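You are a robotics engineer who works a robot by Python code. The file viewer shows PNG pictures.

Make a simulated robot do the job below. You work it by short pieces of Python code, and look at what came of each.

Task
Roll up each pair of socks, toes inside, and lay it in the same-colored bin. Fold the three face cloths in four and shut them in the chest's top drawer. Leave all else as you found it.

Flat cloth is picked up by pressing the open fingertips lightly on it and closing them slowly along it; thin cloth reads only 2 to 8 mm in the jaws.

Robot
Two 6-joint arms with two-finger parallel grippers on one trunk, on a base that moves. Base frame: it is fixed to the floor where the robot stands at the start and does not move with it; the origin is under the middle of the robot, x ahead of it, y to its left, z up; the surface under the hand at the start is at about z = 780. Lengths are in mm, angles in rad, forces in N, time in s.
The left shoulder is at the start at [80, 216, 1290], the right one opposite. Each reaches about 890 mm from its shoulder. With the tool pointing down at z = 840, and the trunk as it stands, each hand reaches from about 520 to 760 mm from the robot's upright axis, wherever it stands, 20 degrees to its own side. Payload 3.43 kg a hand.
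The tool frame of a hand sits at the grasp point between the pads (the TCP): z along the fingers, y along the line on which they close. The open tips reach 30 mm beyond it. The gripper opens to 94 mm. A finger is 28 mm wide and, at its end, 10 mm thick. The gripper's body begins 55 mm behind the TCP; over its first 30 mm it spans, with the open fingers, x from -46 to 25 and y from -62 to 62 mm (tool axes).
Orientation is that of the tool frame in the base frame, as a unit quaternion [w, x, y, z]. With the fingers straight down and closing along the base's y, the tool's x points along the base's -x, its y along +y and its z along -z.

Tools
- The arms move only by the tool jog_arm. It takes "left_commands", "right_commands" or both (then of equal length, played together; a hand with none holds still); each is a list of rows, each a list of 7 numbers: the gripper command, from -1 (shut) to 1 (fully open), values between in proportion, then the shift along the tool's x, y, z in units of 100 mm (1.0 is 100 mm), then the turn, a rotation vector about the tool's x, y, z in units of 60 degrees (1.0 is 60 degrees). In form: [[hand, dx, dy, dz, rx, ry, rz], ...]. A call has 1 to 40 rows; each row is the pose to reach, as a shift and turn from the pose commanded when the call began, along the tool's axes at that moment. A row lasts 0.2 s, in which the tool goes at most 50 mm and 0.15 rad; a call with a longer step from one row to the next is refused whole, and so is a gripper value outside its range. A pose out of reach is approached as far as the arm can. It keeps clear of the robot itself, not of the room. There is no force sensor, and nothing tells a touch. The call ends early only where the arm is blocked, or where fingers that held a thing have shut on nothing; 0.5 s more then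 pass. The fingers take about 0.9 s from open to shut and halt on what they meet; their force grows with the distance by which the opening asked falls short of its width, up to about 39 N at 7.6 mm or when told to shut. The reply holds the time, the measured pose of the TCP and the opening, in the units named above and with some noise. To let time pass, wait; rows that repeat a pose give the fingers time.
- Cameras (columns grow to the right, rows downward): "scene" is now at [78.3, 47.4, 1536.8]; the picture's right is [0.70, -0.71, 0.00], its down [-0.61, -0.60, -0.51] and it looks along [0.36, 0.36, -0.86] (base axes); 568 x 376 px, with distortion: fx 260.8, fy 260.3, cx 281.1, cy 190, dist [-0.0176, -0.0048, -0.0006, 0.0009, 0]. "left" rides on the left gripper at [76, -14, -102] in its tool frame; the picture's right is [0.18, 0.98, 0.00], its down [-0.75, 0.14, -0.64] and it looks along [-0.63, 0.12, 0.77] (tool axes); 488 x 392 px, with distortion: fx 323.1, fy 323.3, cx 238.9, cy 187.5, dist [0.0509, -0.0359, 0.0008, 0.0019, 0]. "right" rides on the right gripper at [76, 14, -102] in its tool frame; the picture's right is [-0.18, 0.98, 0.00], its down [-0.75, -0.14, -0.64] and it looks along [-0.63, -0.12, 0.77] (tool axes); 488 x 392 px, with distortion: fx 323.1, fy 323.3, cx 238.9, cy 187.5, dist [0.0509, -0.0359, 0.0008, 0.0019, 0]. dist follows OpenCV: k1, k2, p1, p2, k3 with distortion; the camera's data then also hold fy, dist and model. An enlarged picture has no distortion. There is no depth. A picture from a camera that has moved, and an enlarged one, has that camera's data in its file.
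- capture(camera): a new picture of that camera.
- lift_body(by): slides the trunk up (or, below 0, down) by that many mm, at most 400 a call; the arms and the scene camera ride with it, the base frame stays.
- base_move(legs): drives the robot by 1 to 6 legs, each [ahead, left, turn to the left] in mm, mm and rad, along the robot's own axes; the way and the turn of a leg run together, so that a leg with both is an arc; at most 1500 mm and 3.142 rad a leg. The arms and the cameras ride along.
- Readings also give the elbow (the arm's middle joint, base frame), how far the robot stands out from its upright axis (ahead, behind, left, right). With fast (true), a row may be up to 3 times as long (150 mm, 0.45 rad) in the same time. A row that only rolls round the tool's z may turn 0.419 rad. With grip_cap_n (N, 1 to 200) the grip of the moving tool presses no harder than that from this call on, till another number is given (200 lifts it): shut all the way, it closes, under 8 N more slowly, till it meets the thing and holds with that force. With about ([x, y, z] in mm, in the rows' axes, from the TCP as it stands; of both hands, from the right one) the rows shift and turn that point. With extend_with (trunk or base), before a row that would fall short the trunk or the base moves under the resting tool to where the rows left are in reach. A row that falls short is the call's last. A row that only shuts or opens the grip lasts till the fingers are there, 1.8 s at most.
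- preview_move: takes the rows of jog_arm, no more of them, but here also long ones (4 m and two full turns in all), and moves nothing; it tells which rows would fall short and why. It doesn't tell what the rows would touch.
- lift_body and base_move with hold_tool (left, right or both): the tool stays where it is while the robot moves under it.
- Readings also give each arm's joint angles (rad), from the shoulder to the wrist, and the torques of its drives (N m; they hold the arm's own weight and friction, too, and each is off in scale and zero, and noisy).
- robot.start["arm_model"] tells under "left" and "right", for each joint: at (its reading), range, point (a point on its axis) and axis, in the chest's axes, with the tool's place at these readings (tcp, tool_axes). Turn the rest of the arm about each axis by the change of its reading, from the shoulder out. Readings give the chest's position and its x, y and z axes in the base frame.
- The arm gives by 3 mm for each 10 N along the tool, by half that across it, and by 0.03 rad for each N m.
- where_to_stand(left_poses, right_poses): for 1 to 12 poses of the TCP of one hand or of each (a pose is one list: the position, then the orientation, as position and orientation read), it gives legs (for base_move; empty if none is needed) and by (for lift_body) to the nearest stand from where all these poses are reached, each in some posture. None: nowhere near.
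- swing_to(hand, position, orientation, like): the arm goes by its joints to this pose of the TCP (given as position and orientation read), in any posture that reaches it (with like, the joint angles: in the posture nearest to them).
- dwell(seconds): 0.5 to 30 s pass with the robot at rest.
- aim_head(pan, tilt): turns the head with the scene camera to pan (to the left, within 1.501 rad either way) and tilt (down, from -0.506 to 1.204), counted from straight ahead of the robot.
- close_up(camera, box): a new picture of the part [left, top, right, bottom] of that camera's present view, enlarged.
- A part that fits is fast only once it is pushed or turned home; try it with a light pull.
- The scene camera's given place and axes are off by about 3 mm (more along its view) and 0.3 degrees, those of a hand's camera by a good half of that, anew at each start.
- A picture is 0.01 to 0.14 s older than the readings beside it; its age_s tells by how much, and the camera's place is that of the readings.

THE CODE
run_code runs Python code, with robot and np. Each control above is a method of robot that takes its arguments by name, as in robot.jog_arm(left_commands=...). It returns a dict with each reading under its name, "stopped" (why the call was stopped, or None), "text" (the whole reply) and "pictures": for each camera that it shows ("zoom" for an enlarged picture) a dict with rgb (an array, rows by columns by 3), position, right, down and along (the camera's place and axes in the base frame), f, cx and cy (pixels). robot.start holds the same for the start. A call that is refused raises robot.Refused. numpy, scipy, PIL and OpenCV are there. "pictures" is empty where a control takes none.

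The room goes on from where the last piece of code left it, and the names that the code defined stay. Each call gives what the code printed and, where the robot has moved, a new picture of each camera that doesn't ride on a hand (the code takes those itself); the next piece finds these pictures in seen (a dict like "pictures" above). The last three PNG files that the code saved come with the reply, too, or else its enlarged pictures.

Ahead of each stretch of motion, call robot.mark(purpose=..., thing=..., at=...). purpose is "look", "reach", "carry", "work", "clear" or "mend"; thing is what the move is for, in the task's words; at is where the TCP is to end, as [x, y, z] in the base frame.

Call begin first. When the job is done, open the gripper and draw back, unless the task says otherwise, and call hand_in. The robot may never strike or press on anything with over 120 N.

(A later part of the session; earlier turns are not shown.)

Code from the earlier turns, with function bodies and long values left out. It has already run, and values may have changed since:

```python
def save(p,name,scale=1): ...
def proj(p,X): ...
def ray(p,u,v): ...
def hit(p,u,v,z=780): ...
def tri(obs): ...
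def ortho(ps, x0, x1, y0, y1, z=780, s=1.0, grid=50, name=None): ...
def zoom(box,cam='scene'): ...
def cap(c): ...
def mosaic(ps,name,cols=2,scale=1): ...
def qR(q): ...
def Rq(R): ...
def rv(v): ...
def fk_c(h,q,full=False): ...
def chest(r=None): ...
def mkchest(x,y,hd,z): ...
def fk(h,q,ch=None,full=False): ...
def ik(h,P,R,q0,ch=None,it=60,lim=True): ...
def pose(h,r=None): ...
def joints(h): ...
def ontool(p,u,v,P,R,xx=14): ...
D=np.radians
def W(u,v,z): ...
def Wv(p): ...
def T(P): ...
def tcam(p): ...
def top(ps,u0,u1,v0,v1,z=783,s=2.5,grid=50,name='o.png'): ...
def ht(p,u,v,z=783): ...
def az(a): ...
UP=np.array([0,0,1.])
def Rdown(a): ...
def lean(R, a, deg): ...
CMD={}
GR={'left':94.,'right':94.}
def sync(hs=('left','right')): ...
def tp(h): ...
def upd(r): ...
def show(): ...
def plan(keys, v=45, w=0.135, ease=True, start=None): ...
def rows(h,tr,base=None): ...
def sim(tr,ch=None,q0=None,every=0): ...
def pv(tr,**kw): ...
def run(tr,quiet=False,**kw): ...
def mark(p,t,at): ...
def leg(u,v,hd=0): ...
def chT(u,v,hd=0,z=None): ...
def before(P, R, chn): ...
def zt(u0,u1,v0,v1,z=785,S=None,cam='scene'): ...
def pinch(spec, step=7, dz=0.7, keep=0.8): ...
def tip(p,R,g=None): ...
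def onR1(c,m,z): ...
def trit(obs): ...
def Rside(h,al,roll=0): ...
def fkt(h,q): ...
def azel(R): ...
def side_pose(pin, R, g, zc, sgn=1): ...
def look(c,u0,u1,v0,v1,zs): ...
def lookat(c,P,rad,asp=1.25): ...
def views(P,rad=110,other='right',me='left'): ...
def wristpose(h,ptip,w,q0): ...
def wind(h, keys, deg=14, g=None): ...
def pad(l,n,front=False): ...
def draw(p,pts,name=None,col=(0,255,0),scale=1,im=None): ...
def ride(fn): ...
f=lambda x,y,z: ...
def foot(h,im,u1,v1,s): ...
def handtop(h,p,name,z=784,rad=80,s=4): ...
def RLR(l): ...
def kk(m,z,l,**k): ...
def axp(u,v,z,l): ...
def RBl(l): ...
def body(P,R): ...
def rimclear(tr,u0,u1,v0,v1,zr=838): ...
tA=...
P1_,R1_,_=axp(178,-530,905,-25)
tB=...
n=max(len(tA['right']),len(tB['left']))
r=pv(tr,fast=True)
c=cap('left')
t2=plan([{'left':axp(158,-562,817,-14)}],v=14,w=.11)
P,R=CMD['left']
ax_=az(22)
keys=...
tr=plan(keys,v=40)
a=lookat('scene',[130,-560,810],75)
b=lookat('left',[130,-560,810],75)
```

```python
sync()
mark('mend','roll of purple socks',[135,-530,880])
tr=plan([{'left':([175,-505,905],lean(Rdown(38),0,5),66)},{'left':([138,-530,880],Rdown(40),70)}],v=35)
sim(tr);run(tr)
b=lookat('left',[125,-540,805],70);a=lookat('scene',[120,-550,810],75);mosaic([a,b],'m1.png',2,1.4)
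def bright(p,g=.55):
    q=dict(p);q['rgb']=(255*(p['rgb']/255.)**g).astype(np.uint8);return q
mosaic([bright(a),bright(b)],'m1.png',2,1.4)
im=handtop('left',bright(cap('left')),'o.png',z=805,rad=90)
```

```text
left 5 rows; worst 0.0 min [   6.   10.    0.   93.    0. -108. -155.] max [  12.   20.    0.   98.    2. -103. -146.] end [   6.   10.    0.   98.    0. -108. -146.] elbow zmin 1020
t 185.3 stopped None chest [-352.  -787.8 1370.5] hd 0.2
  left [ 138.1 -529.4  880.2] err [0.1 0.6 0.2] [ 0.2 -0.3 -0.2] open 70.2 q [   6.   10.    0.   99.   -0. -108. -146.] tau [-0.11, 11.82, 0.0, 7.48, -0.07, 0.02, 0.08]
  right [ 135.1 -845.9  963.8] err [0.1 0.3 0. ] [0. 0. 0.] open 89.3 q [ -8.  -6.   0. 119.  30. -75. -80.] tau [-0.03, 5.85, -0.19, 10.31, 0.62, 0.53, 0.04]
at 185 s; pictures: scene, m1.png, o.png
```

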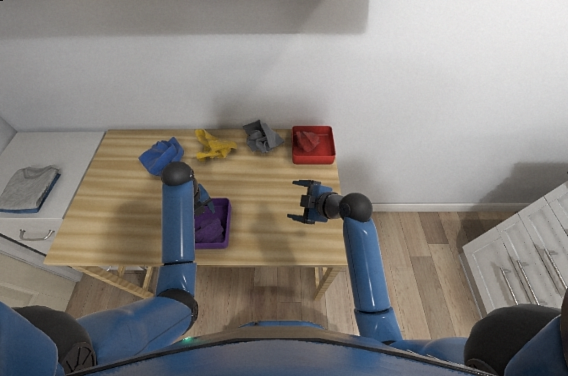

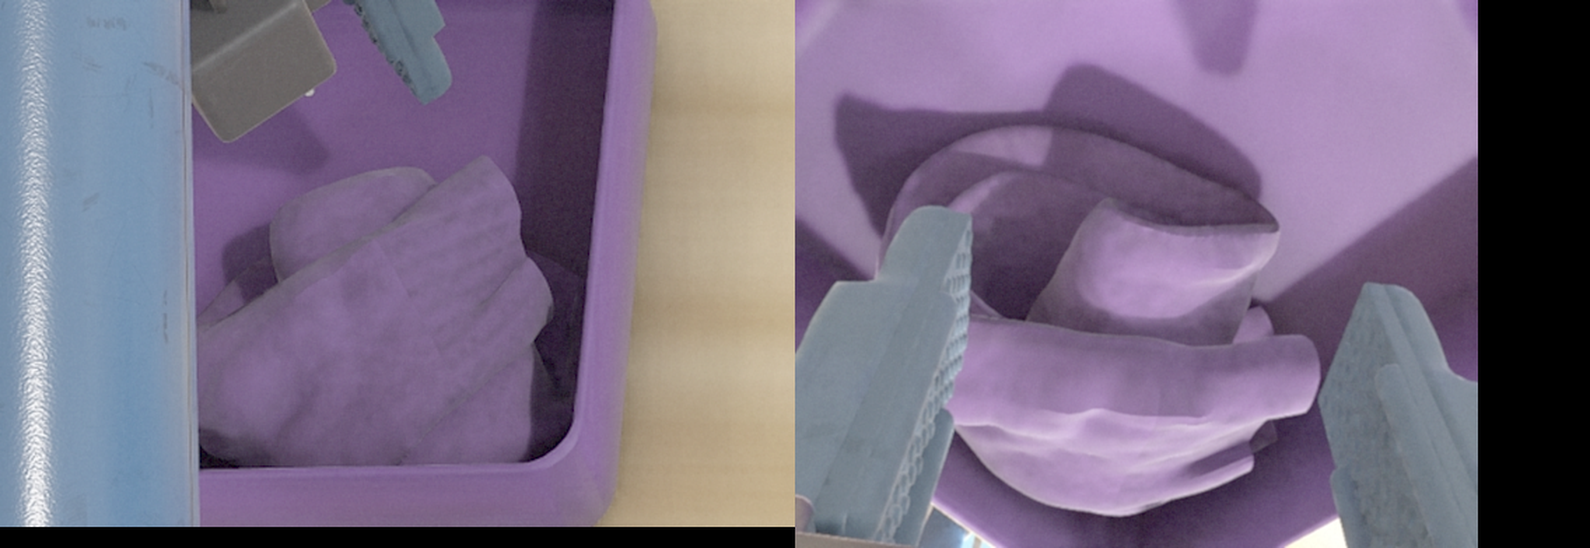

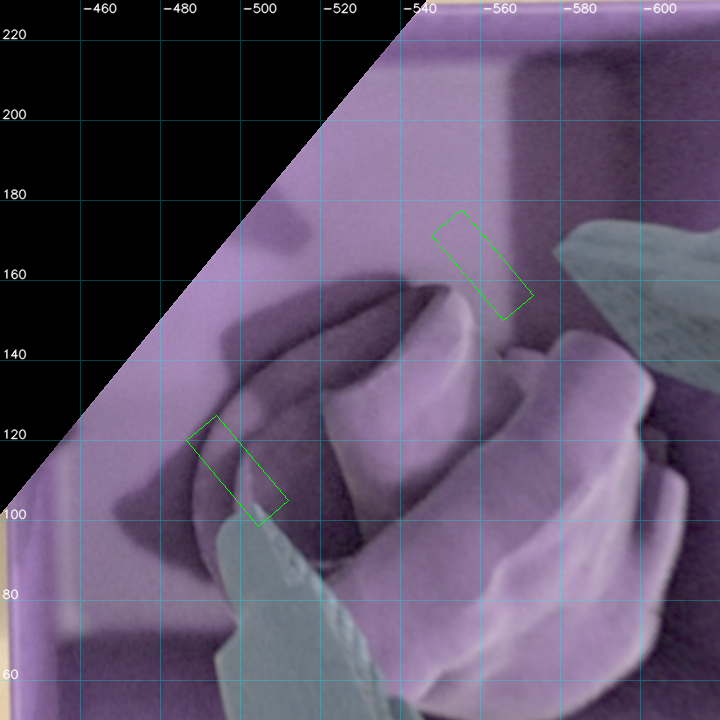

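```python
def t2v(pa,pb,a_=None,b_=None,s=1.4,w=568):
    return trit([(a_ or a,pa[0]/s,pa[1]/s),(b_ or b,pb[0]/s-w,pb[1]/s)])
print('cuff corner',t2v((487,157),(1312,340)))
print('core right',t2v((425,172),(1277,228)))
print('core left',t2v((272,222),(1108,202)))
print('rib edge',t2v((378,240),(1105,330)))
```

```text
cuff corner (array([ 149.4, -573.7,  819.3]), array([2., 2.]))
core right (array([ 155.1, -552.4,  800.1]), array([3.1, 3.1]))
core left (array([ 132.3, -516.9,  814.1]), array([3., 3.]))
rib edge (array([ 118.2, -543.6,  822.3]), array([4.6, 4.6]))
at 185 s; pictures: none, as the robot has not moved
```

```python
sync()
ax_=az(42);lt=az(-48)
def pt(a_,l_,z): return ax_*a_+lt*l_+UP*z
Rg=lean(Rdown(42),222,12)
keys=[{'left':tip(pt(-250,491,825),lean(Rdown(42),222,5),68)},{'left':tip(pt(-256,491,792),Rg,68),'n':2},{'left':tip(pt(-277,491,790),Rg,66),'n':2}]
tr=plan(keys,v=25);sim(tr);print(rimclear(tr['left'],52,220,-609,-441));run(tr,quiet=True)
P,R=CMD['left']
run({'left':[(P,R,g) for g in(52,38,24,10,0,0)]},grip_cap_n=25)
b=cap('left');a=lookat('scene',[120,-550,810],75);mosaic([bright(a),bright(b)],'m1.png',2,1.4)
```

```text
left 7 rows; worst 0.0 min [   6.   11.    0.   80.    1. -107. -146.] max [   9.   15.    0.   95.    7. -105. -144.] end [   7.   13.    0.   83.    7. -106. -144.] elbow zmin 1022
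41.75413783037834
t 196.0 stopped None chest [-352.1 -787.9 1370.5] hd 0.2
  left [ 127.5 -545.7  819.4] err [0.2 0.4 0.1] [-0.1  0.1  0. ] open 10.1 q [   7.   13.    0.   83.    7. -106. -144.] tau [-0.02, 12.29, 0.0, 6.79, 0.08, -0.07, 0.08]
  right [ 135.1 -846.   963.8] err [-0.  -0.1  0. ] [0. 0. 0.] open 89.3 q [ -8.  -6.   0. 119.  30. -75. -80.] tau [0.02, 5.49, -0.1, 10.58, 0.64, 0.55, 0.05]
at 196 s; pictures: scene, m1.png
```

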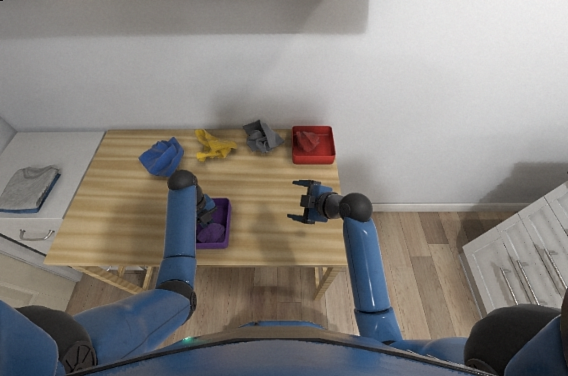

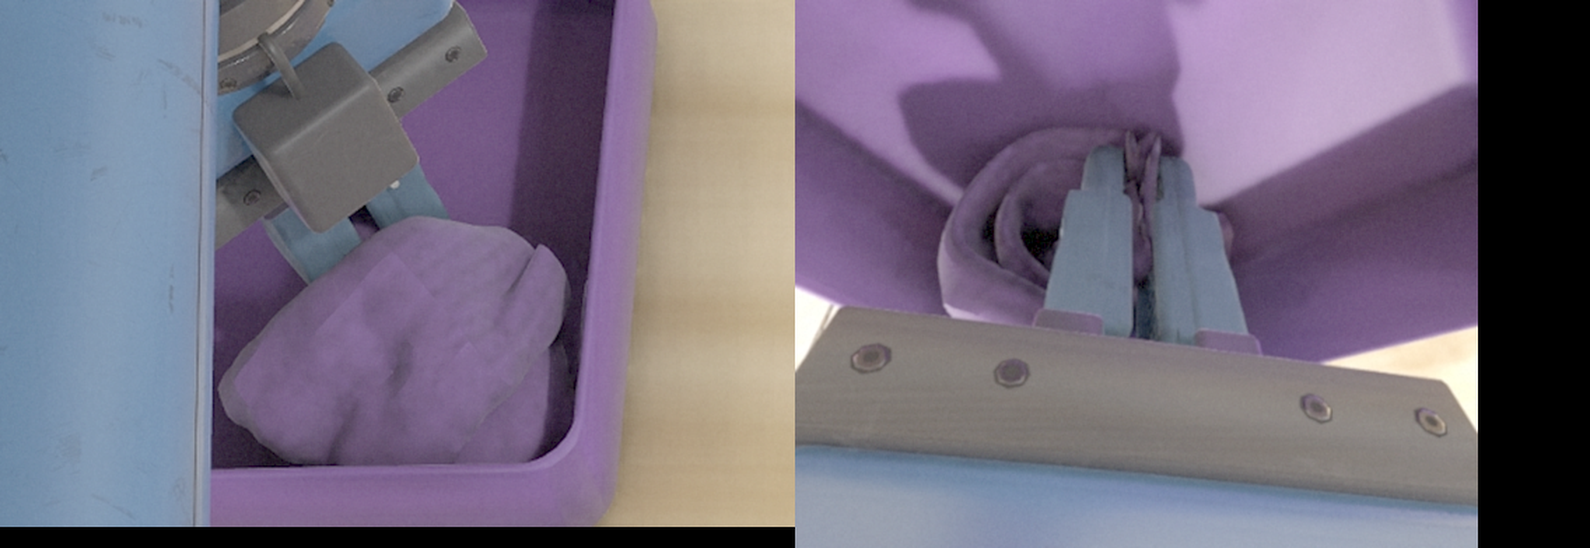

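```python
mark('mend','purple socks',[230,-600,980])
keys=[{'left':([135,-545,860],lean(Rdown(42),-48,5),0)},{'left':([160,-560,925],lean(lean(Rdown(48),-42,28),0,6),0)},{'left':([215,-600,985],lean(lean(Rdown(60),-30,40),0,0),0)}]
tr=plan(keys,v=35);sim(tr);r=pv(tr)
if 'every row' in r['text']:run(tr)
a=lookat('scene',[200,-610,900],130);b=lookat('right',[200,-610,900],130);mosaic([bright(a,.7),bright(b,.7)],'m1.png',2,1.4)
```

```text
left 9 rows; worst 0.0 min [   6.    1.    0.   88.    5. -105. -144.] max [  13.   11.    0.  113.   24.  -86. -121.] end [   6.    7.    0.  113.   22.  -86. -121.] elbow zmin 1009
every row is in reach
t 198.4 stopped None chest [-352.3 -787.7 1370.5] hd 0.2
  left [ 215.3 -600.1  984.9] err [ 0.3 -0.1 -0.1] [-0.1  0.1 -0.2] open 9.8 q [   6.    7.    0.  113.   22.  -86. -121.] tau [0.39, 10.38, 0.02, 7.68, 0.47, 0.88, 0.07]
  right [ 134.9 -845.9  963.9] err [-0.2  0.   0.1] [-0.1 -0.1  0. ] open 89.3 q [ -8.  -6.   0. 119.  30. -75. -80.] tau [-0.02, 5.9, -0.11, 10.38, 0.64, 0.57, 0.05]
at 199 s; pictures: scene, m1.png
```

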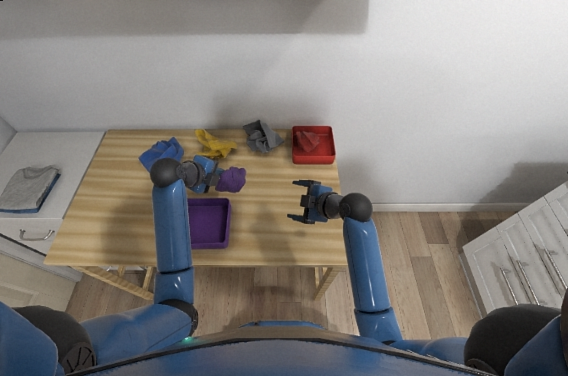

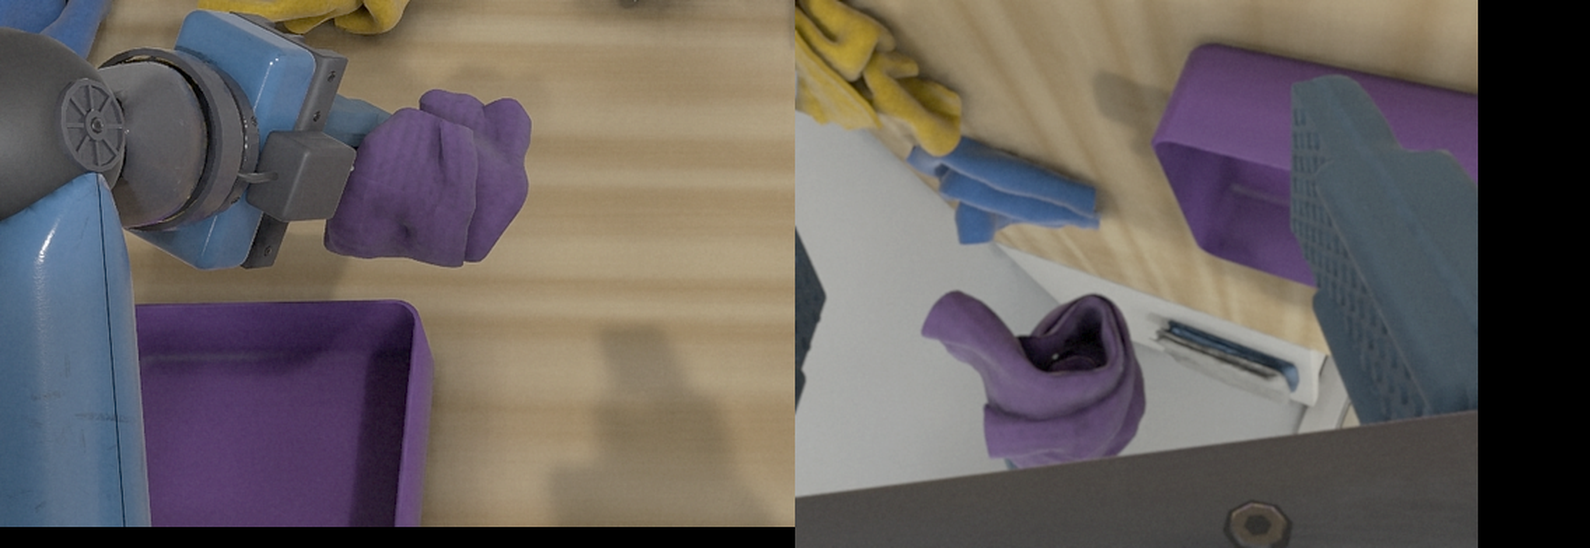

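```python
sync()
P,R=CMD['left'];c0=P+R@[-45,0,8];print(c0)
a=lookat('scene',c0,65);b=lookat('right',c0,65)
ims=[]
for p in(a,b):
    im=draw(bright(p,.7),[P+R@[-k,0,8] for k in(20,40,60,80)]);im=draw(p,[P+R@[-60,0,8]+UP*k for k in(-20,20)],col=(255,0,0),im=im);im=draw(p,[P+R@[-60,0,8]+az(-30)*k for k in(-20,20,40)],col=(0,255,255),im=im);ims.append(im)
mosaic(ims,'m1.png',2,1.4)
```

```text
[ 197.1 -641.6  978.9]
at 199 s; pictures: m1.png
```

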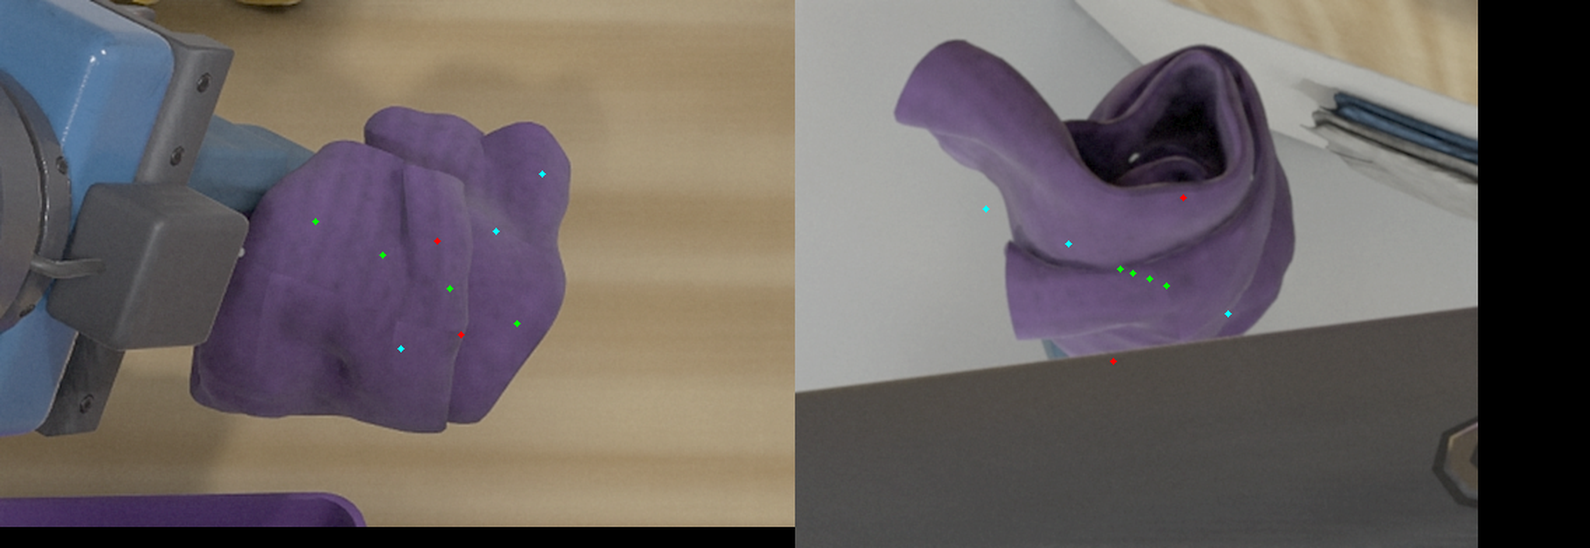

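```python
tr=wind('left',[([270,-670,1030],[15,-45,-150]),([290,-700,1075],[10,-8,-169])],deg=22)
sim(tr);r=pv(tr,fast=True)
if 'every row' in r['text']:run(tr,fast=True)
c0=np.array([270,-700,990.])
a=lookat('scene',c0,130);b=lookat('right',c0,130);mosaic([bright(a,.7),bright(b,.7)],'m1.png',2,1.4)
```

```text
wind 12 rows; az,el [(-28.0, 47.0), (-20.0, 31.0), (-16.0, 15.0), (-14.0, 1.0)] end q [ -12.   -2.    0.  106.   10.   -8. -169.]
left 12 rows; worst 0.0 min [ -12.   -2.    0.  106.   10.  -83. -169.] max [   5.    6.    0.  117.   22.   -8. -124.] end [ -12.   -2.    0.  106.   10.   -8. -169.] elbow zmin 1007
every row is in reach
t 201.9 stopped None chest [-352.  -787.9 1370.5] hd 0.2
  left [ 261.7 -692.6 1071.4] err [ 0.6  0.4 -0.3] [ 0.  -0.2  0.1] open 9.4 q [ -12.   -2.    0.  106.   10.   -8. -169.] tau [0.08, 9.41, 0.02, 8.62, -0.03, 1.3, 0.0]
  right [ 135.2 -846.   963.8] err [ 0.3 -0.2 -0.1] [ 0.1  0.1 -0. ] open 89.3 q [ -8.  -6.   0. 119.  30. -75. -80.] tau [-0.03, 5.76, -0.27, 10.37, 0.63, 0.56, 0.08]
at 202 s; pictures: scene, m1.png
```

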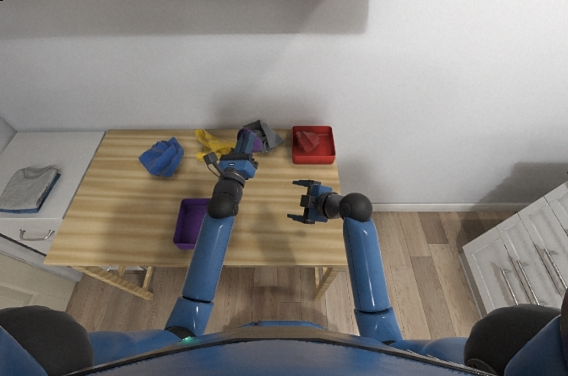

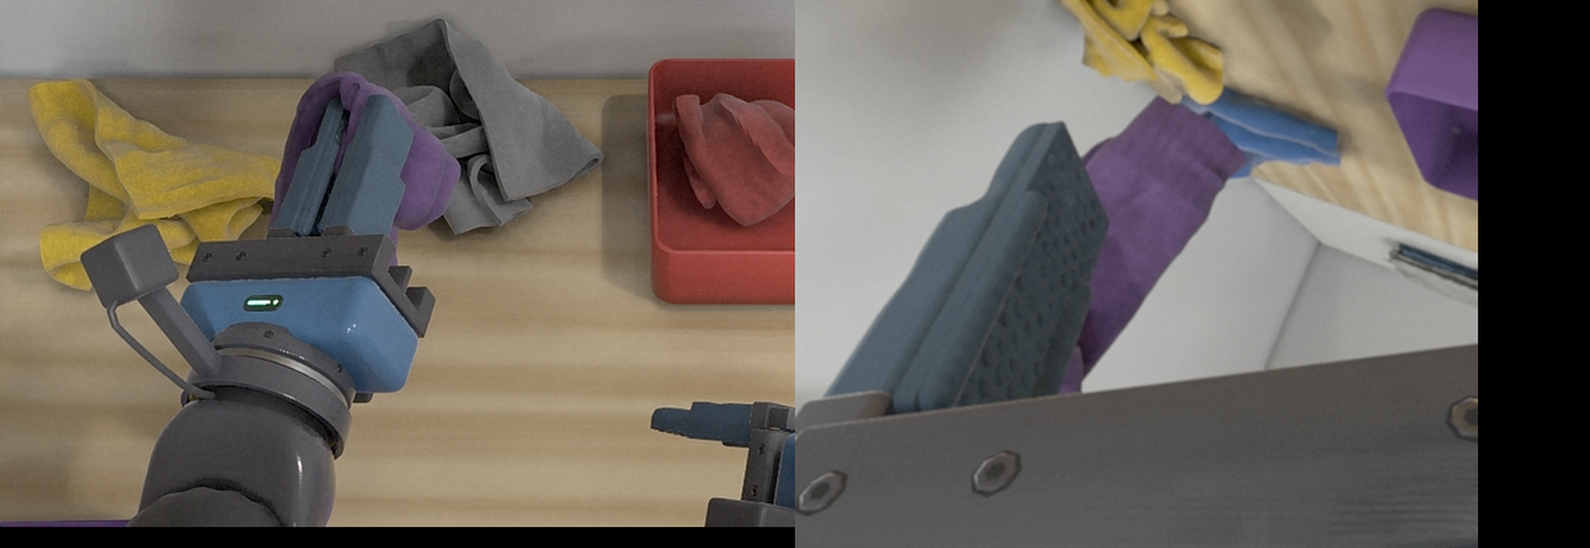

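```python
b=cap('right');a=lookat('scene',[250,-680,930],90)
pts=[[u,-685,z] for u in(200,240,280) for z in(860,900,940,980)]
mosaic([draw(bright(a,.7),pts),draw(bright(b,.7),pts)],'m1.png',2,1.5)
```

```text
at 204 s; pictures: m1.png
```

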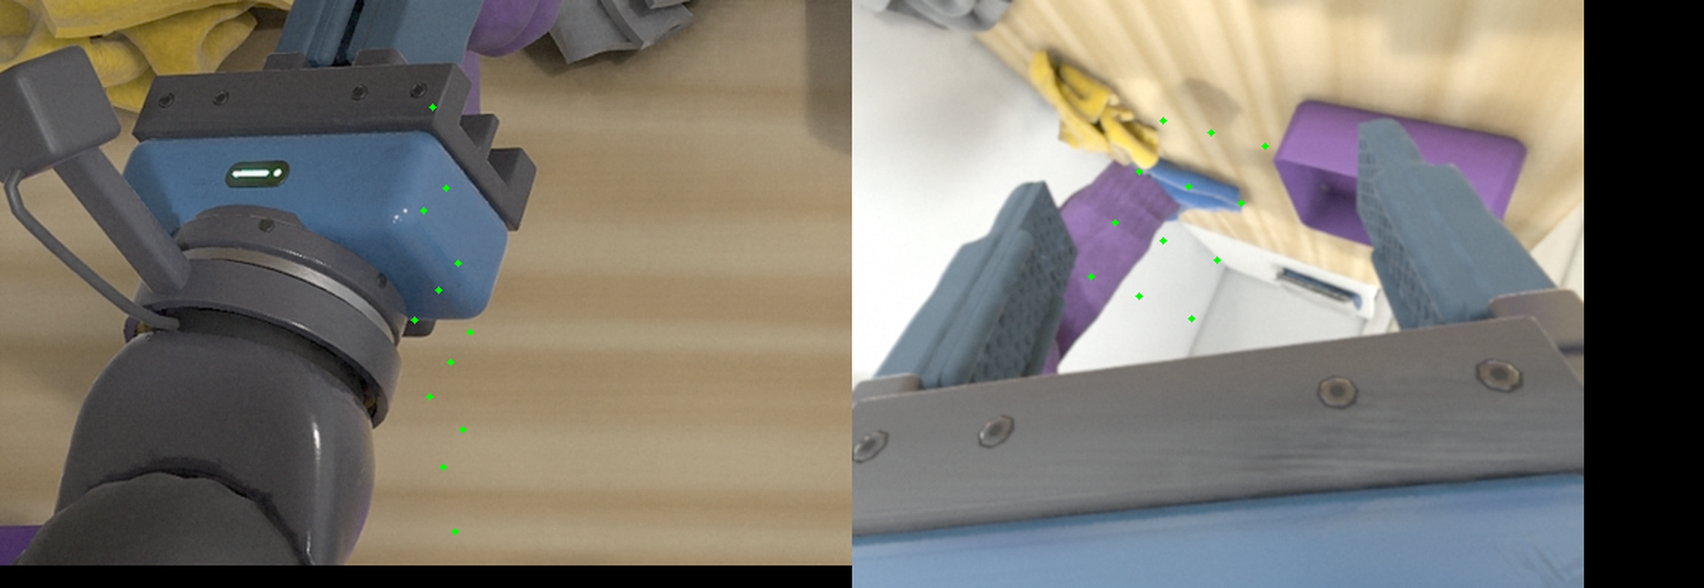

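```python
sync()
Rc=Rside(15,0,180)
tr=plan([{'right':([140,-780,945],Rside(25,20,140),92)},{'right':([175,-705,925],Rc,92)}],v=35,w=.12)
sim(tr,every=3);r=pv(tr)
mark('mend','cuffs of the purple socks',[255,-685,925])
if 'every row' in r['text']:run(tr)
b2=cap('right')
mosaic([draw(bright(b2,.7),pts)],'m1.png',1,2)
```

```text
right 0 [ 135.2 -838.7  961.7] [-10.  -7.   0. 119.  29. -69. -78.] 0.0 elbow [ -280.3 -1005.   1006.4]
right 3 [ 137.9 -797.1  949.8] [-24. -13.   0. 115.  11. -39. -53.] 0.0 elbow [ -311.2 -1020.8  1008.8]
right 6 [ 144.1 -761.   939.8] [-35. -11.   0. 105. -29. -22.  -1.] 0.0 elbow [ -299.9 -1022.6  1007.9]
right 9 [ 158.4 -728.6  931.1] [-41.  -6.   0.  93. -80. -21.  68.] 0.0 elbow [ -272.3 -1003.7  1006.3]
right 12 [ 175. -705.  925.] [ -45.    1.    0.   81. -105.  -31.  107.] 0.0 elbow [-242.8 -974.6 1008.7]
right 13 rows; worst 0.0 min [ -45.  -13.    0.   81. -105.  -69.  -78.] max [-10.   1.   0. 119.  29. -19. 107.] end [ -45.    1.    0.   81. -105.  -31.  107.] elbow zmin 1006
every row is in reach
t 207.1 stopped None chest [-352.  -787.8 1370.5] hd 0.2
  left [ 261.1 -692.1 1071.6] err [-0.5  0.4  0.2] [ 0.   0.1 -0. ] open 9.4 q [ -12.   -2.    0.  106.   10.   -8. -169.] tau [-0.24, 9.13, -0.02, 8.6, -0.02, 1.26, -0.02]
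  right [ 174.4 -705.4  925.2] err [-0.6 -0.4  0.2] [-0.   0.2 -0. ] open 92.4 q [ -45.    1.    0.   81. -104.  -30.  107.] tau [-0.43, 7.3, -0.23, 10.56, -0.83, -0.34, 0.03]
at 207 s; pictures: scene, m1.png
```

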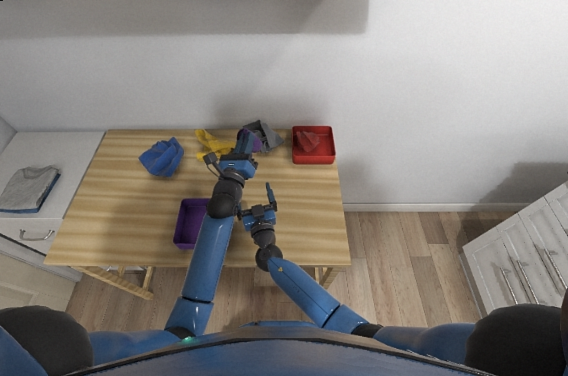

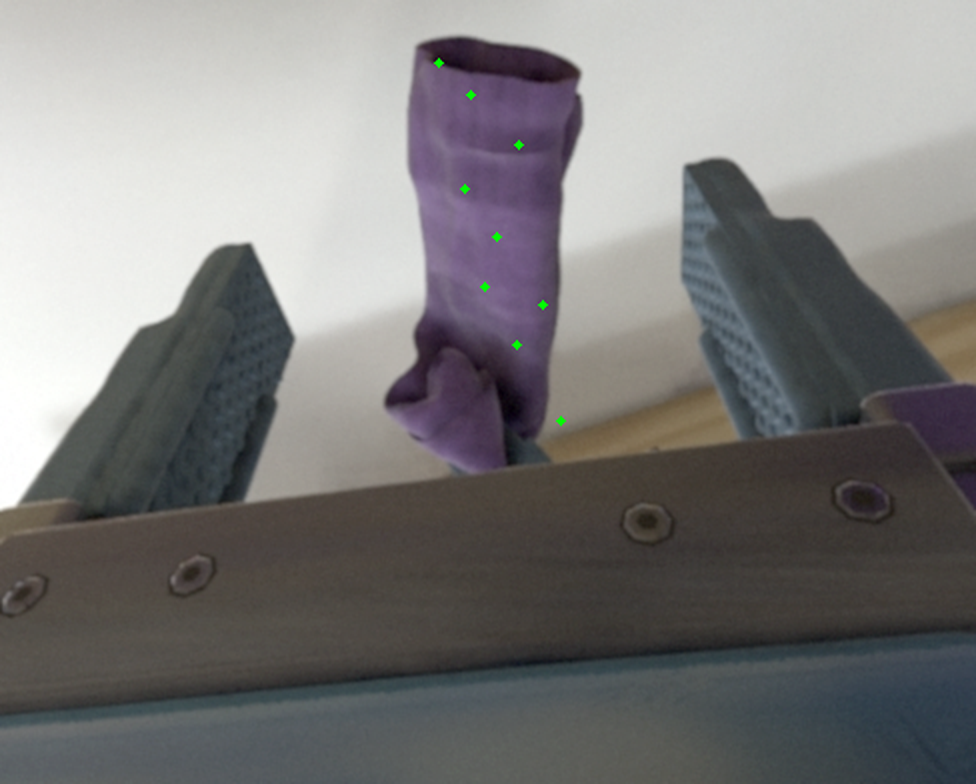

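```python
for pa in[(1115,163),(1183,208)]:
    for pb in[(417,47),(580,72)]:
        print(pa,pb,trit([(b,pa[0]/1.5-568,pa[1]/1.5),(b2,pb[0]/2,pb[1]/2)]))
z=zoom([170,0,320,130],'right');a=lookat('scene',[260,-680,950],90);mosaic([bright(z,.7),bright(a,.7)],'m1.png',2,1.4)
```

```text
(1115, 163) (417, 47) (array([ 299.7, -687.2,  899.7]), array([0.7, 0.7]))
(1115, 163) (580, 72) (array([ 315.1, -643. ,  906.6]), array([21.8, 21.8]))
(1183, 208) (417, 47) (array([ 240.4, -689.7,  901.1]), array([15.4, 15.4]))
(1183, 208) (580, 72) (array([ 255.4, -649.9,  906.8]), array([0., 0.]))
at 207 s; pictures: m1.png
```

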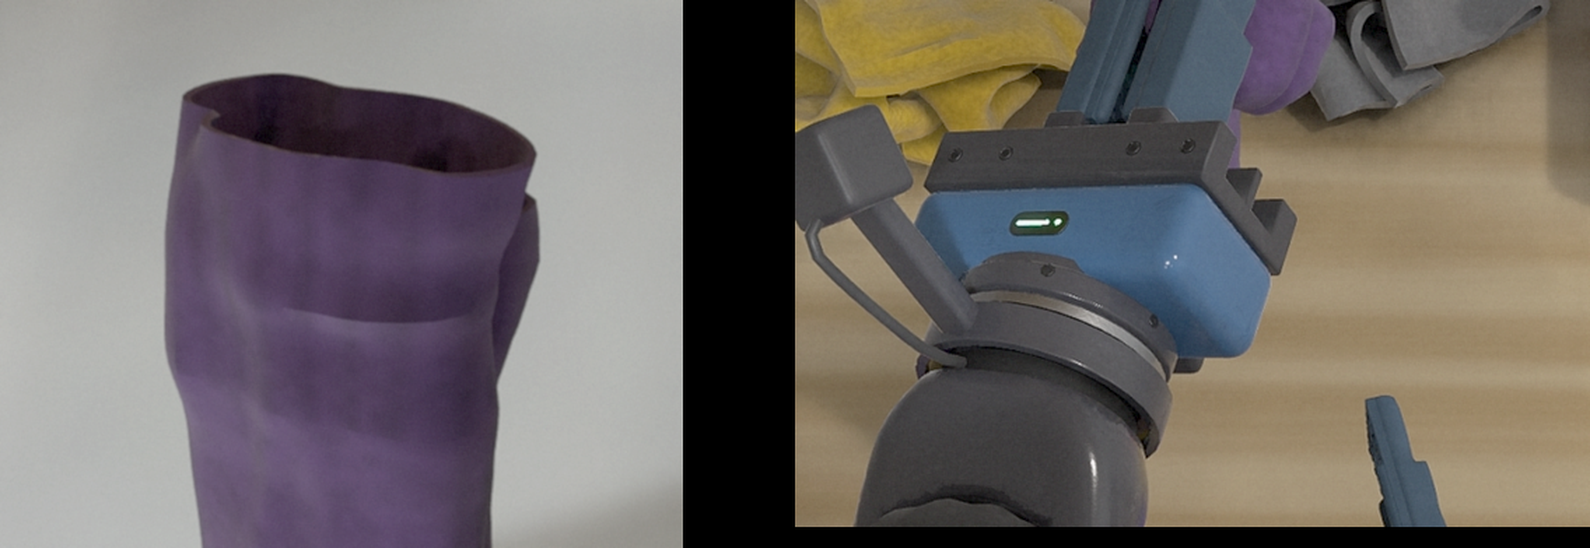

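```python
sync()
Rc=Rside(-12,-10,180)
tr=plan([{'right':([225,-678,935],Rside(-2,-7,180),92)},{'right':([276,-668,944],Rc,90)}],v=30,w=.12)
sim(tr);r=pv(tr)
if 'every row' in r['text']:
    run(tr,quiet=True);b3=cap('right')
    P,R=CMD['right'];run({'right':[(P,R,g) for g in(70,50,32,16,0,0)]},grip_cap_n=200)
b4=cap('right');mosaic([bright(b3,.7),bright(b4,.7)],'m1.png',2,1.5)
```

```text
right 6 rows; worst 10.6 min [ -48.    3.    0.   28. -116.  -68.  108.] max [ -46.   35.    0.   78. -105.  -35.  126.] end [ -47.   35.    0.   28. -115.  -68.  125.] elbow zmin 1011
right hand would fall short: row 6 (row 6: the arm is stretched; short by 8.0 mm and 0.017 rad; the last pose is in reach with the trunk moved by -300.0 mm; with extend_with the robot looks for a place from which the rows are in reach)
Traceback (most recent call last):
  File "code83", line 9, in <module>
    b4=cap('right');mosaic([bright(b3,.7),bright(b4,.7)],'m1.png',2,1.5)
                                   ^^
NameError: name 'b3' is not defined
at 207 s; pictures: scene
```

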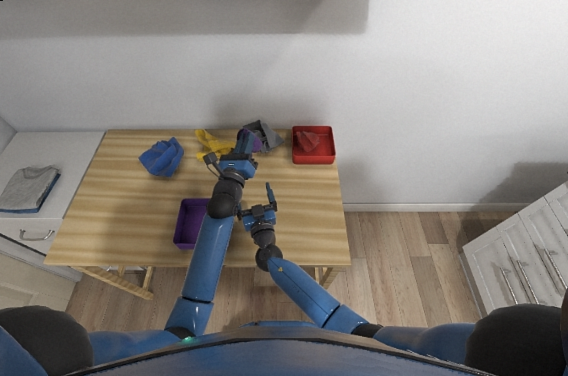

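```python
Rc=Rside(0,-6,180);PLc,RLc=CMD['left'];Y=rv([0,0,D(14)]);c_=np.array([277,-668,0.])
tr=plan([{'right':([222,-682,935],Rside(7,-4,180),92),'left':(c_+rv([0,0,D(7)])@(PLc-c_),rv([0,0,D(7)])@RLc,0)},{'right':([274,-668,944],Rc,90),'left':(c_+Y@(PLc-c_),Y@RLc,0)}],v=25,w=.12)
sim(tr,every=2);r=pv(tr)
```

```text
left 0 [ 261.7 -692.5 1071.6] [ -13.   -2.    0.  106.   -6.   -8. -153.] 0.0 elbow [-246.2 -578.3 1007.4]
left 2 [ 264.2 -693.9 1071.6] [ -16.   -1.    0.  105.  -53.  -12. -108.] 0.0 elbow [-242.3 -581.1 1007.7]
left 4 [ 266.8 -695.  1071.6] [-20.   0.   0. 104. -70. -20. -93.] 0.0 elbow [-235.7 -585.3 1008.5]
left 6 rows; worst 0.0 min [ -20.   -2.    0.  103.  -72.  -22. -153.] max [-13.   1.   0. 106.  -6.  -8. -91.] end [-20.   1.   0. 103. -72. -22. -91.] elbow zmin 1007
right 0 [ 183.7 -699.9  927.2] [ -45.    3.    0.   78. -105.  -33.  108.] 0.0 elbow [-233.7 -965.  1010.4]
right 2 [ 222.3 -681.9  935.1] [ -46.   12.    0.   65. -111.  -42.  114.] 0.0 elbow [-192.5 -922.4 1024.5]
right 4 [ 263.4 -670.   942.3] [ -45.   23.    0.   50. -114.  -48.  119.] 0.0 elbow [-148.6 -881.1 1050.6]
right 6 rows; worst 0.0 min [ -46.    3.    0.   45. -115.  -50.  108.] max [ -44.   26.    0.   78. -105.  -33.  121.] end [ -44.   26.    0.   45. -115.  -50.  121.] elbow zmin 1010
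every row is in reach
at 207 s; pictures: scene
```

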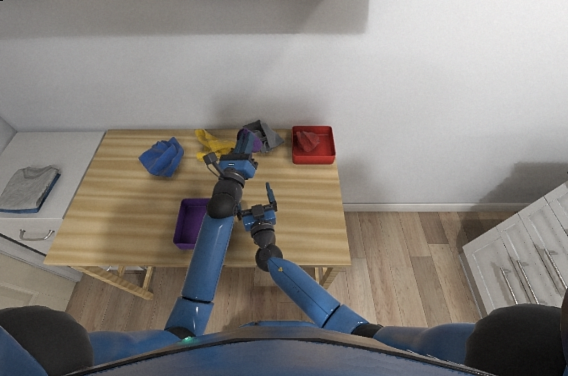

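```python
run(tr,quiet=True);b3=cap('right')
P,R=CMD['right'];run({'right':[(P,R,g) for g in(70,50,32,16,0,0)]},grip_cap_n=200)
b4=cap('right');mosaic([bright(b3,.7),bright(b4,.7)],'m1.png',2,1.5)
```

```text
t 211.6 stopped None chest [-352.  -787.6 1370.5] hd 0.2
  left [ 267.4 -695.3 1071.9] err [ 0.  -0.   0.3] [-0.   0.2 -0. ] open 9.4 q [-20.   1.   0. 103. -71. -22. -92.] tau [-0.12, 9.73, 0.02, 8.53, -0.57, 0.51, 0.0]
  right [ 274.  -667.7  944.3] err [0.  0.3 0.3] [0.  0.2 0.1] open 7.0 q [ -44.   25.    0.   46. -115.  -50.  120.] tau [-0.16, 13.07, -0.24, 9.61, -1.06, -0.55, 0.05]
at 212 s; pictures: scene, m1.png
```

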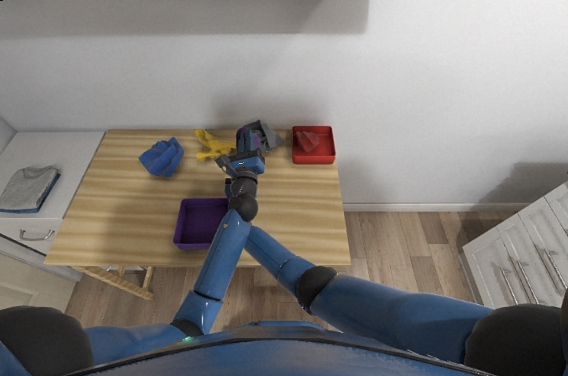

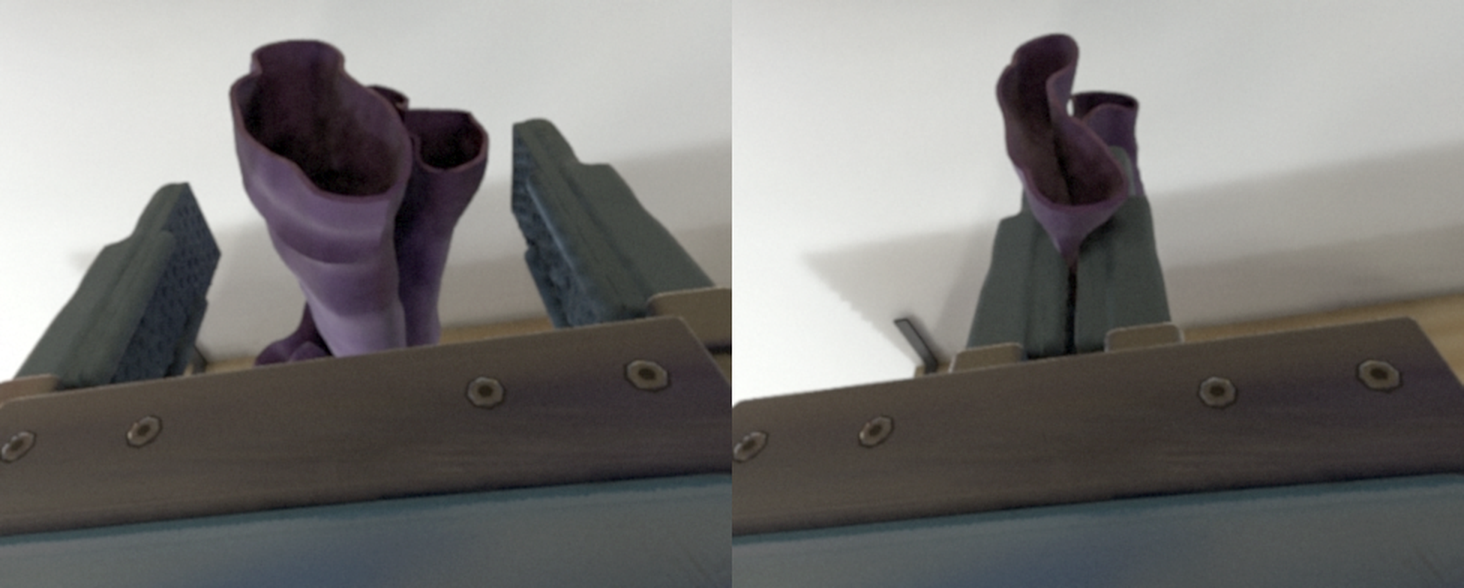

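```python
sync()
tR=wind('right',[([300,-740,975],[-100,-25,60]),([295,-790,1045],[-80,-14,-12])],deg=14)
tL=wind('left',[([295,-690,1075],[-30,-10,-135])],deg=9)
n=max(len(tR['right']),len(tL['left']))
tr={'left':pad(tL['left'],n),'right':pad(tR['right'],n)}
print([round(np.linalg.norm(a[0]-b[0])) for a,b in zip(tr['left'],tr['right'])])
q=sim(tr);r=pv(tr,fast=True)
```

```text
wind 13 rows; az,el [(1.0, -5.0), (7.0, -2.0), (10.0, -2.0), (12.0, -3.0), (12.0, -6.0)] end q [-26.   3.   0.  95. -80. -14. -12.]
wind 11 rows; az,el [(-0.0, -6.0), (-3.0, -5.0), (-6.0, -5.0), (-8.0, -6.0)] end q [ -14.   -1.    0.  106.  -30.  -10. -135.]
[127, 122, 118, 115, 114, 113, 112, 112, 113, 113, 114, 114, 115]
left 13 rows; worst 0.0 min [ -20.   -1.    0.  104.  -69.  -21. -135.] max [-14.   1.   0. 106. -30. -10. -94.] end [ -14.   -1.    0.  106.  -30.  -10. -135.] elbow zmin 1008
right 13 rows; worst 0.0 min [ -43.    3.    0.   51. -114.  -47.  -12.] max [-26.  23.   0.  95. -80. -14. 115.] end [-26.   3.   0.  95. -80. -14. -12.] elbow zmin 1011
every row is in reach
at 212 s; pictures: scene
```

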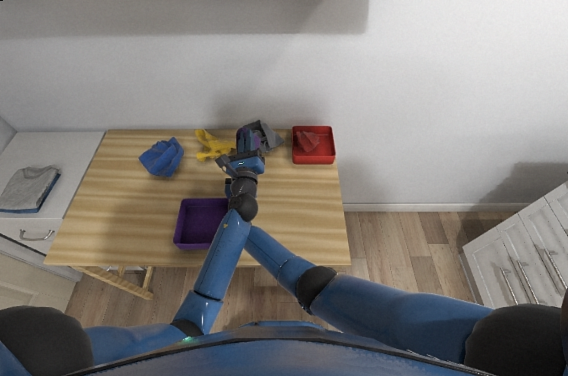

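```python
from scipy.spatial import cKDTree
def boxpts(x,y,z,d=12):
    g=[np.linspace(a,b,max(2,int(abs(b-a)/d)+2)) for a,b in(x,y,z)]
    return np.stack(np.meshgrid(*g,indexing='ij'),-1).reshape(-1,3)
def handpts(h,g):
    s=1 if h=='right' else -1
    sph=np.random.RandomState(0).randn(150,3);sph=sph/np.linalg.norm(sph,axis=1)[:,None]*48+[0,0,-205]
    return np.vstack([boxpts((-46,25),(-62,62),(-55,-85)),boxpts((-25,25),(-55,55),(-85,-115)),boxpts((-62,-25),(-20,20),(-65,-115)),boxpts((-35,35),(-35,35),(-115,-170)),
      boxpts((58,95),(s*14-16,s*14+16),(-92,-128)),boxpts((30,60),(s*8-6,s*8+6),(-115,-135)),sph]
      +[boxpts((-14,14),(k*g/2,k*(g/2+10)),(4,30),8) for k in(-1,1)]+[boxpts((-16,16),(k*g/2,k*(g/2+16)),(-55,4),8) for k in(-1,1)])
def cloud(h,P,R,g): return handpts(h,max(g,4))@R.T+P
def clear(tr):
    n=len(next(iter(tr.values())));o=[];zmin={h:1e9 for h in tr}
    for i in range(n):
        c={h:cloud(h,*(tr[h][i] if h in tr else (*CMD[h],GR[h]))) for h in('left','right')}
        o.append(cKDTree(c['left']).query(c['right'])[0].min())
        for h in tr:zmin[h]=min(zmin[h],c[h][:,2].min())
    print('hand gap min',round(min(o)),'at row',int(np.argmin(o)),'lowest',{h:round(z) for h,z in zmin.items()});return min(o)
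def go(tr,fast=False,gap=8,**kw):
    sim(tr);c=clear(tr);r=pv(tr,**({'fast':True} if fast else {}))
    if 'every row' in r['text'] and c>gap:
        run(tr,**({'fast':True} if fast else {}),**kw);return True
    print('NOT RUN');return False
ok=go(tr,True)
c0=np.array([280,-740,1040.]);a=lookat('scene',c0,110);mosaic([bright(a,.7),bright(cap('left'),.7),bright(cap('right'),.7)],'m1.png',2,1.4)
```

```text
left 13 rows; worst 0.0 min [ -20.   -1.    0.  104.  -69.  -21. -135.] max [-14.   1.   0. 106. -30. -10. -94.] end [ -14.   -1.    0.  106.  -30.  -10. -135.] elbow zmin 1008
right 13 rows; worst 0.0 min [ -43.    3.    0.   51. -114.  -47.  -12.] max [-26.  23.   0.  95. -80. -14. 115.] end [-26.   3.   0.  95. -80. -14. -12.] elbow zmin 1011
hand gap min 1 at row 3 lowest {'left': 995, 'right': 838}
every row is in reach
NOT RUN
at 212 s; pictures: scene, m1.png
```

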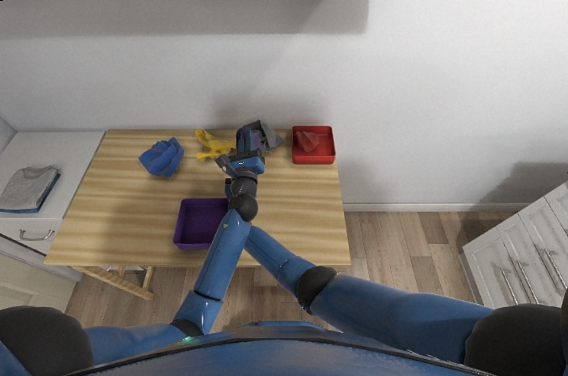

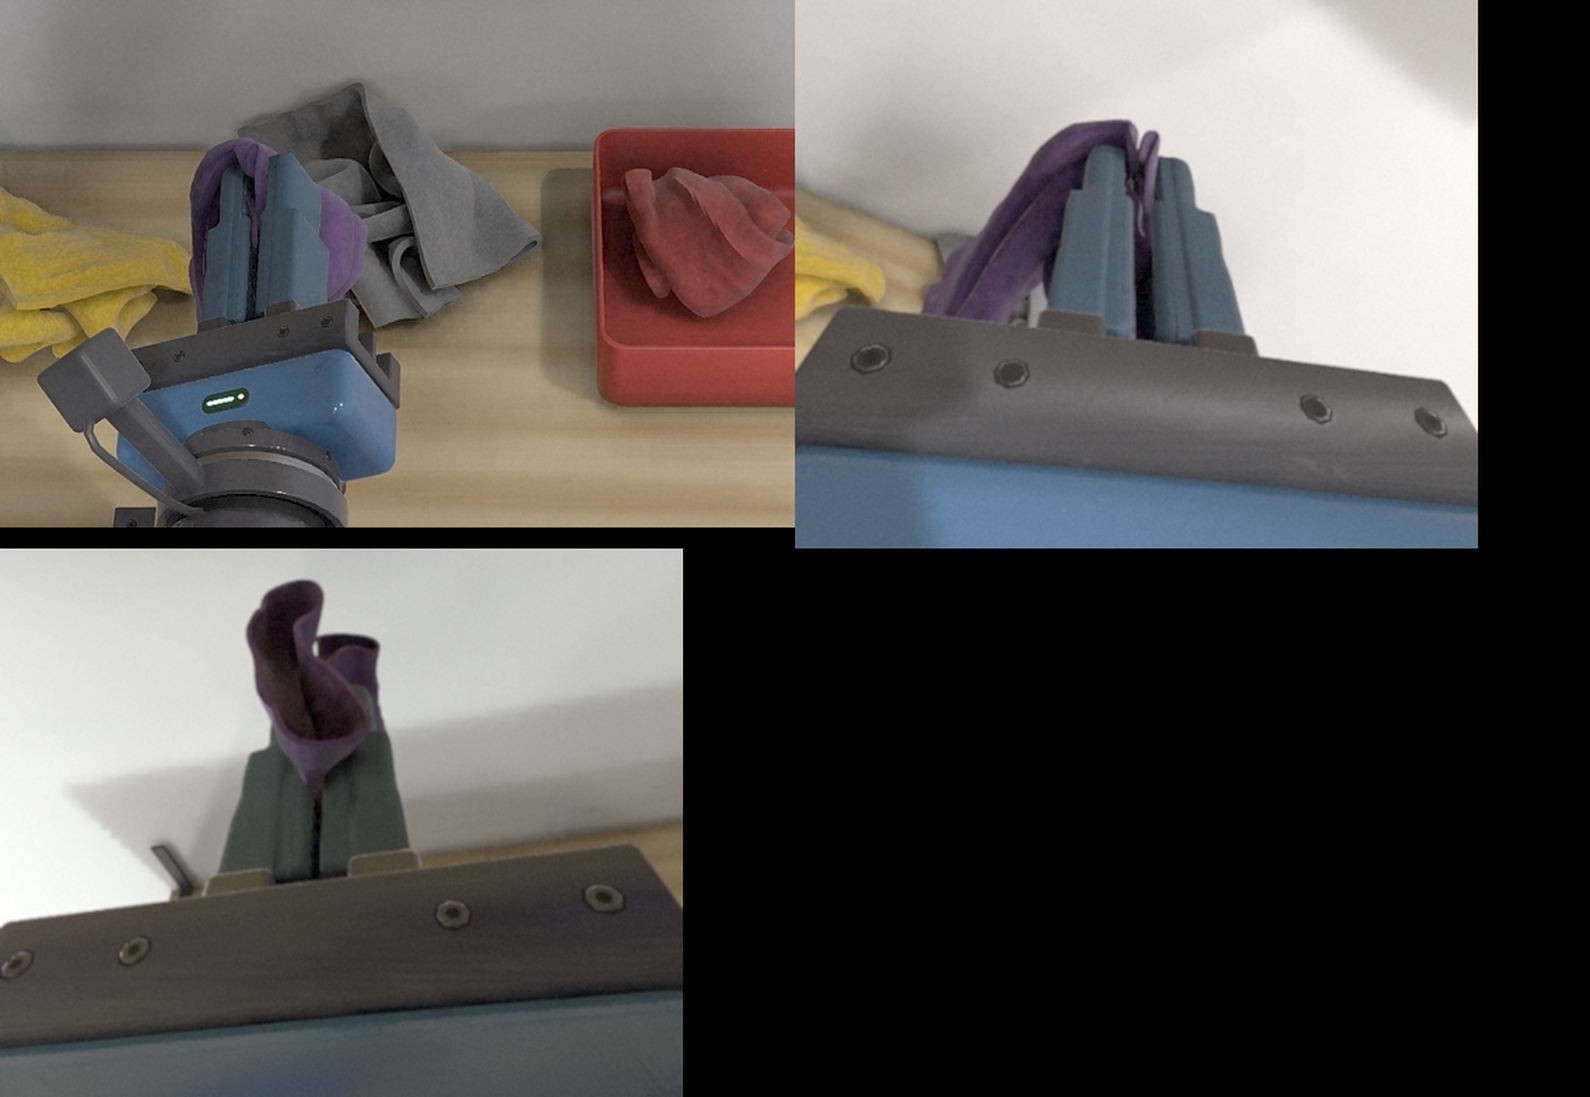

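```python
tR=wind('right',[([298,-735,945],[-108,-22,85]),([290,-790,985],[-70,-4,5]),([285,-805,1035],[-60,-4,-35])],deg=14)
tL=wind('left',[([292,-690,1080],[-20,-8,-145]),([285,-690,1075],[20,-10,-169])],deg=8)
n=max(len(tR['right']),len(tL['left']))
tr={'left':pad(tL['left'],n),'right':pad(tR['right'],n)}
print([round(np.linalg.norm(a[0]-b[0])) for a,b in zip(tr['left'],tr['right'])])
clear({'left':tr['left'][:1],'right':tr['right'][:1]})
ok=go(tr,True,gap=4)
c0=np.array([280,-740,1040.]);a=lookat('scene',c0,110);mosaic([bright(a,.7),bright(cap('left'),.7),bright(cap('right'),.7)],'m1.png',2,1.4)
```

```text
wind 19 rows; az,el [(1.0, -5.0), (8.0, -2.0), (13.0, 0.0), (16.0, 2.0), (18.0, 1.0), (18.0, -2.0), (17.0, -5.0)] end q [-21.   0.   0.  97. -60.  -4. -35.]
wind 23 rows; az,el [(-0.0, -6.0), (-4.0, -6.0), (-6.0, -6.0), (-8.0, -7.0), (-10.0, -7.0), (-11.0, -7.0), (-12.0, -6.0), (-14.0, -6.0)] end q [ -11.   -3.    0.  108.   20.  -10. -169.]
[130, 130, 131, 133, 136, 139, 142, 145, 147, 148, 148, 148, 148, 147, 147, 145, 141, 138, 137, 137, 137, 137, 137]
hand gap min 4 at row 0 lowest {'left': 995, 'right': 836}
left 23 rows; worst 0.0 min [ -20.   -3.    0.  104.  -70.  -21. -169.] max [-11.   0.   0. 108.  20.  -8. -94.] end [ -11.   -3.    0.  108.   20.  -10. -169.] elbow zmin 1007
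right 23 rows; worst 0.0 min [ -43.    0.    0.   50. -115.  -47.  -35.] max [-21.  23.   0.  97. -60.  -4. 118.] end [-21.   0.   0.  97. -60.  -4. -35.] elbow zmin 1008
hand gap min 2 at row 2 lowest {'left': 993, 'right': 836}
every row is in reach
NOT RUN
at 212 s; pictures: scene, m1.png
```

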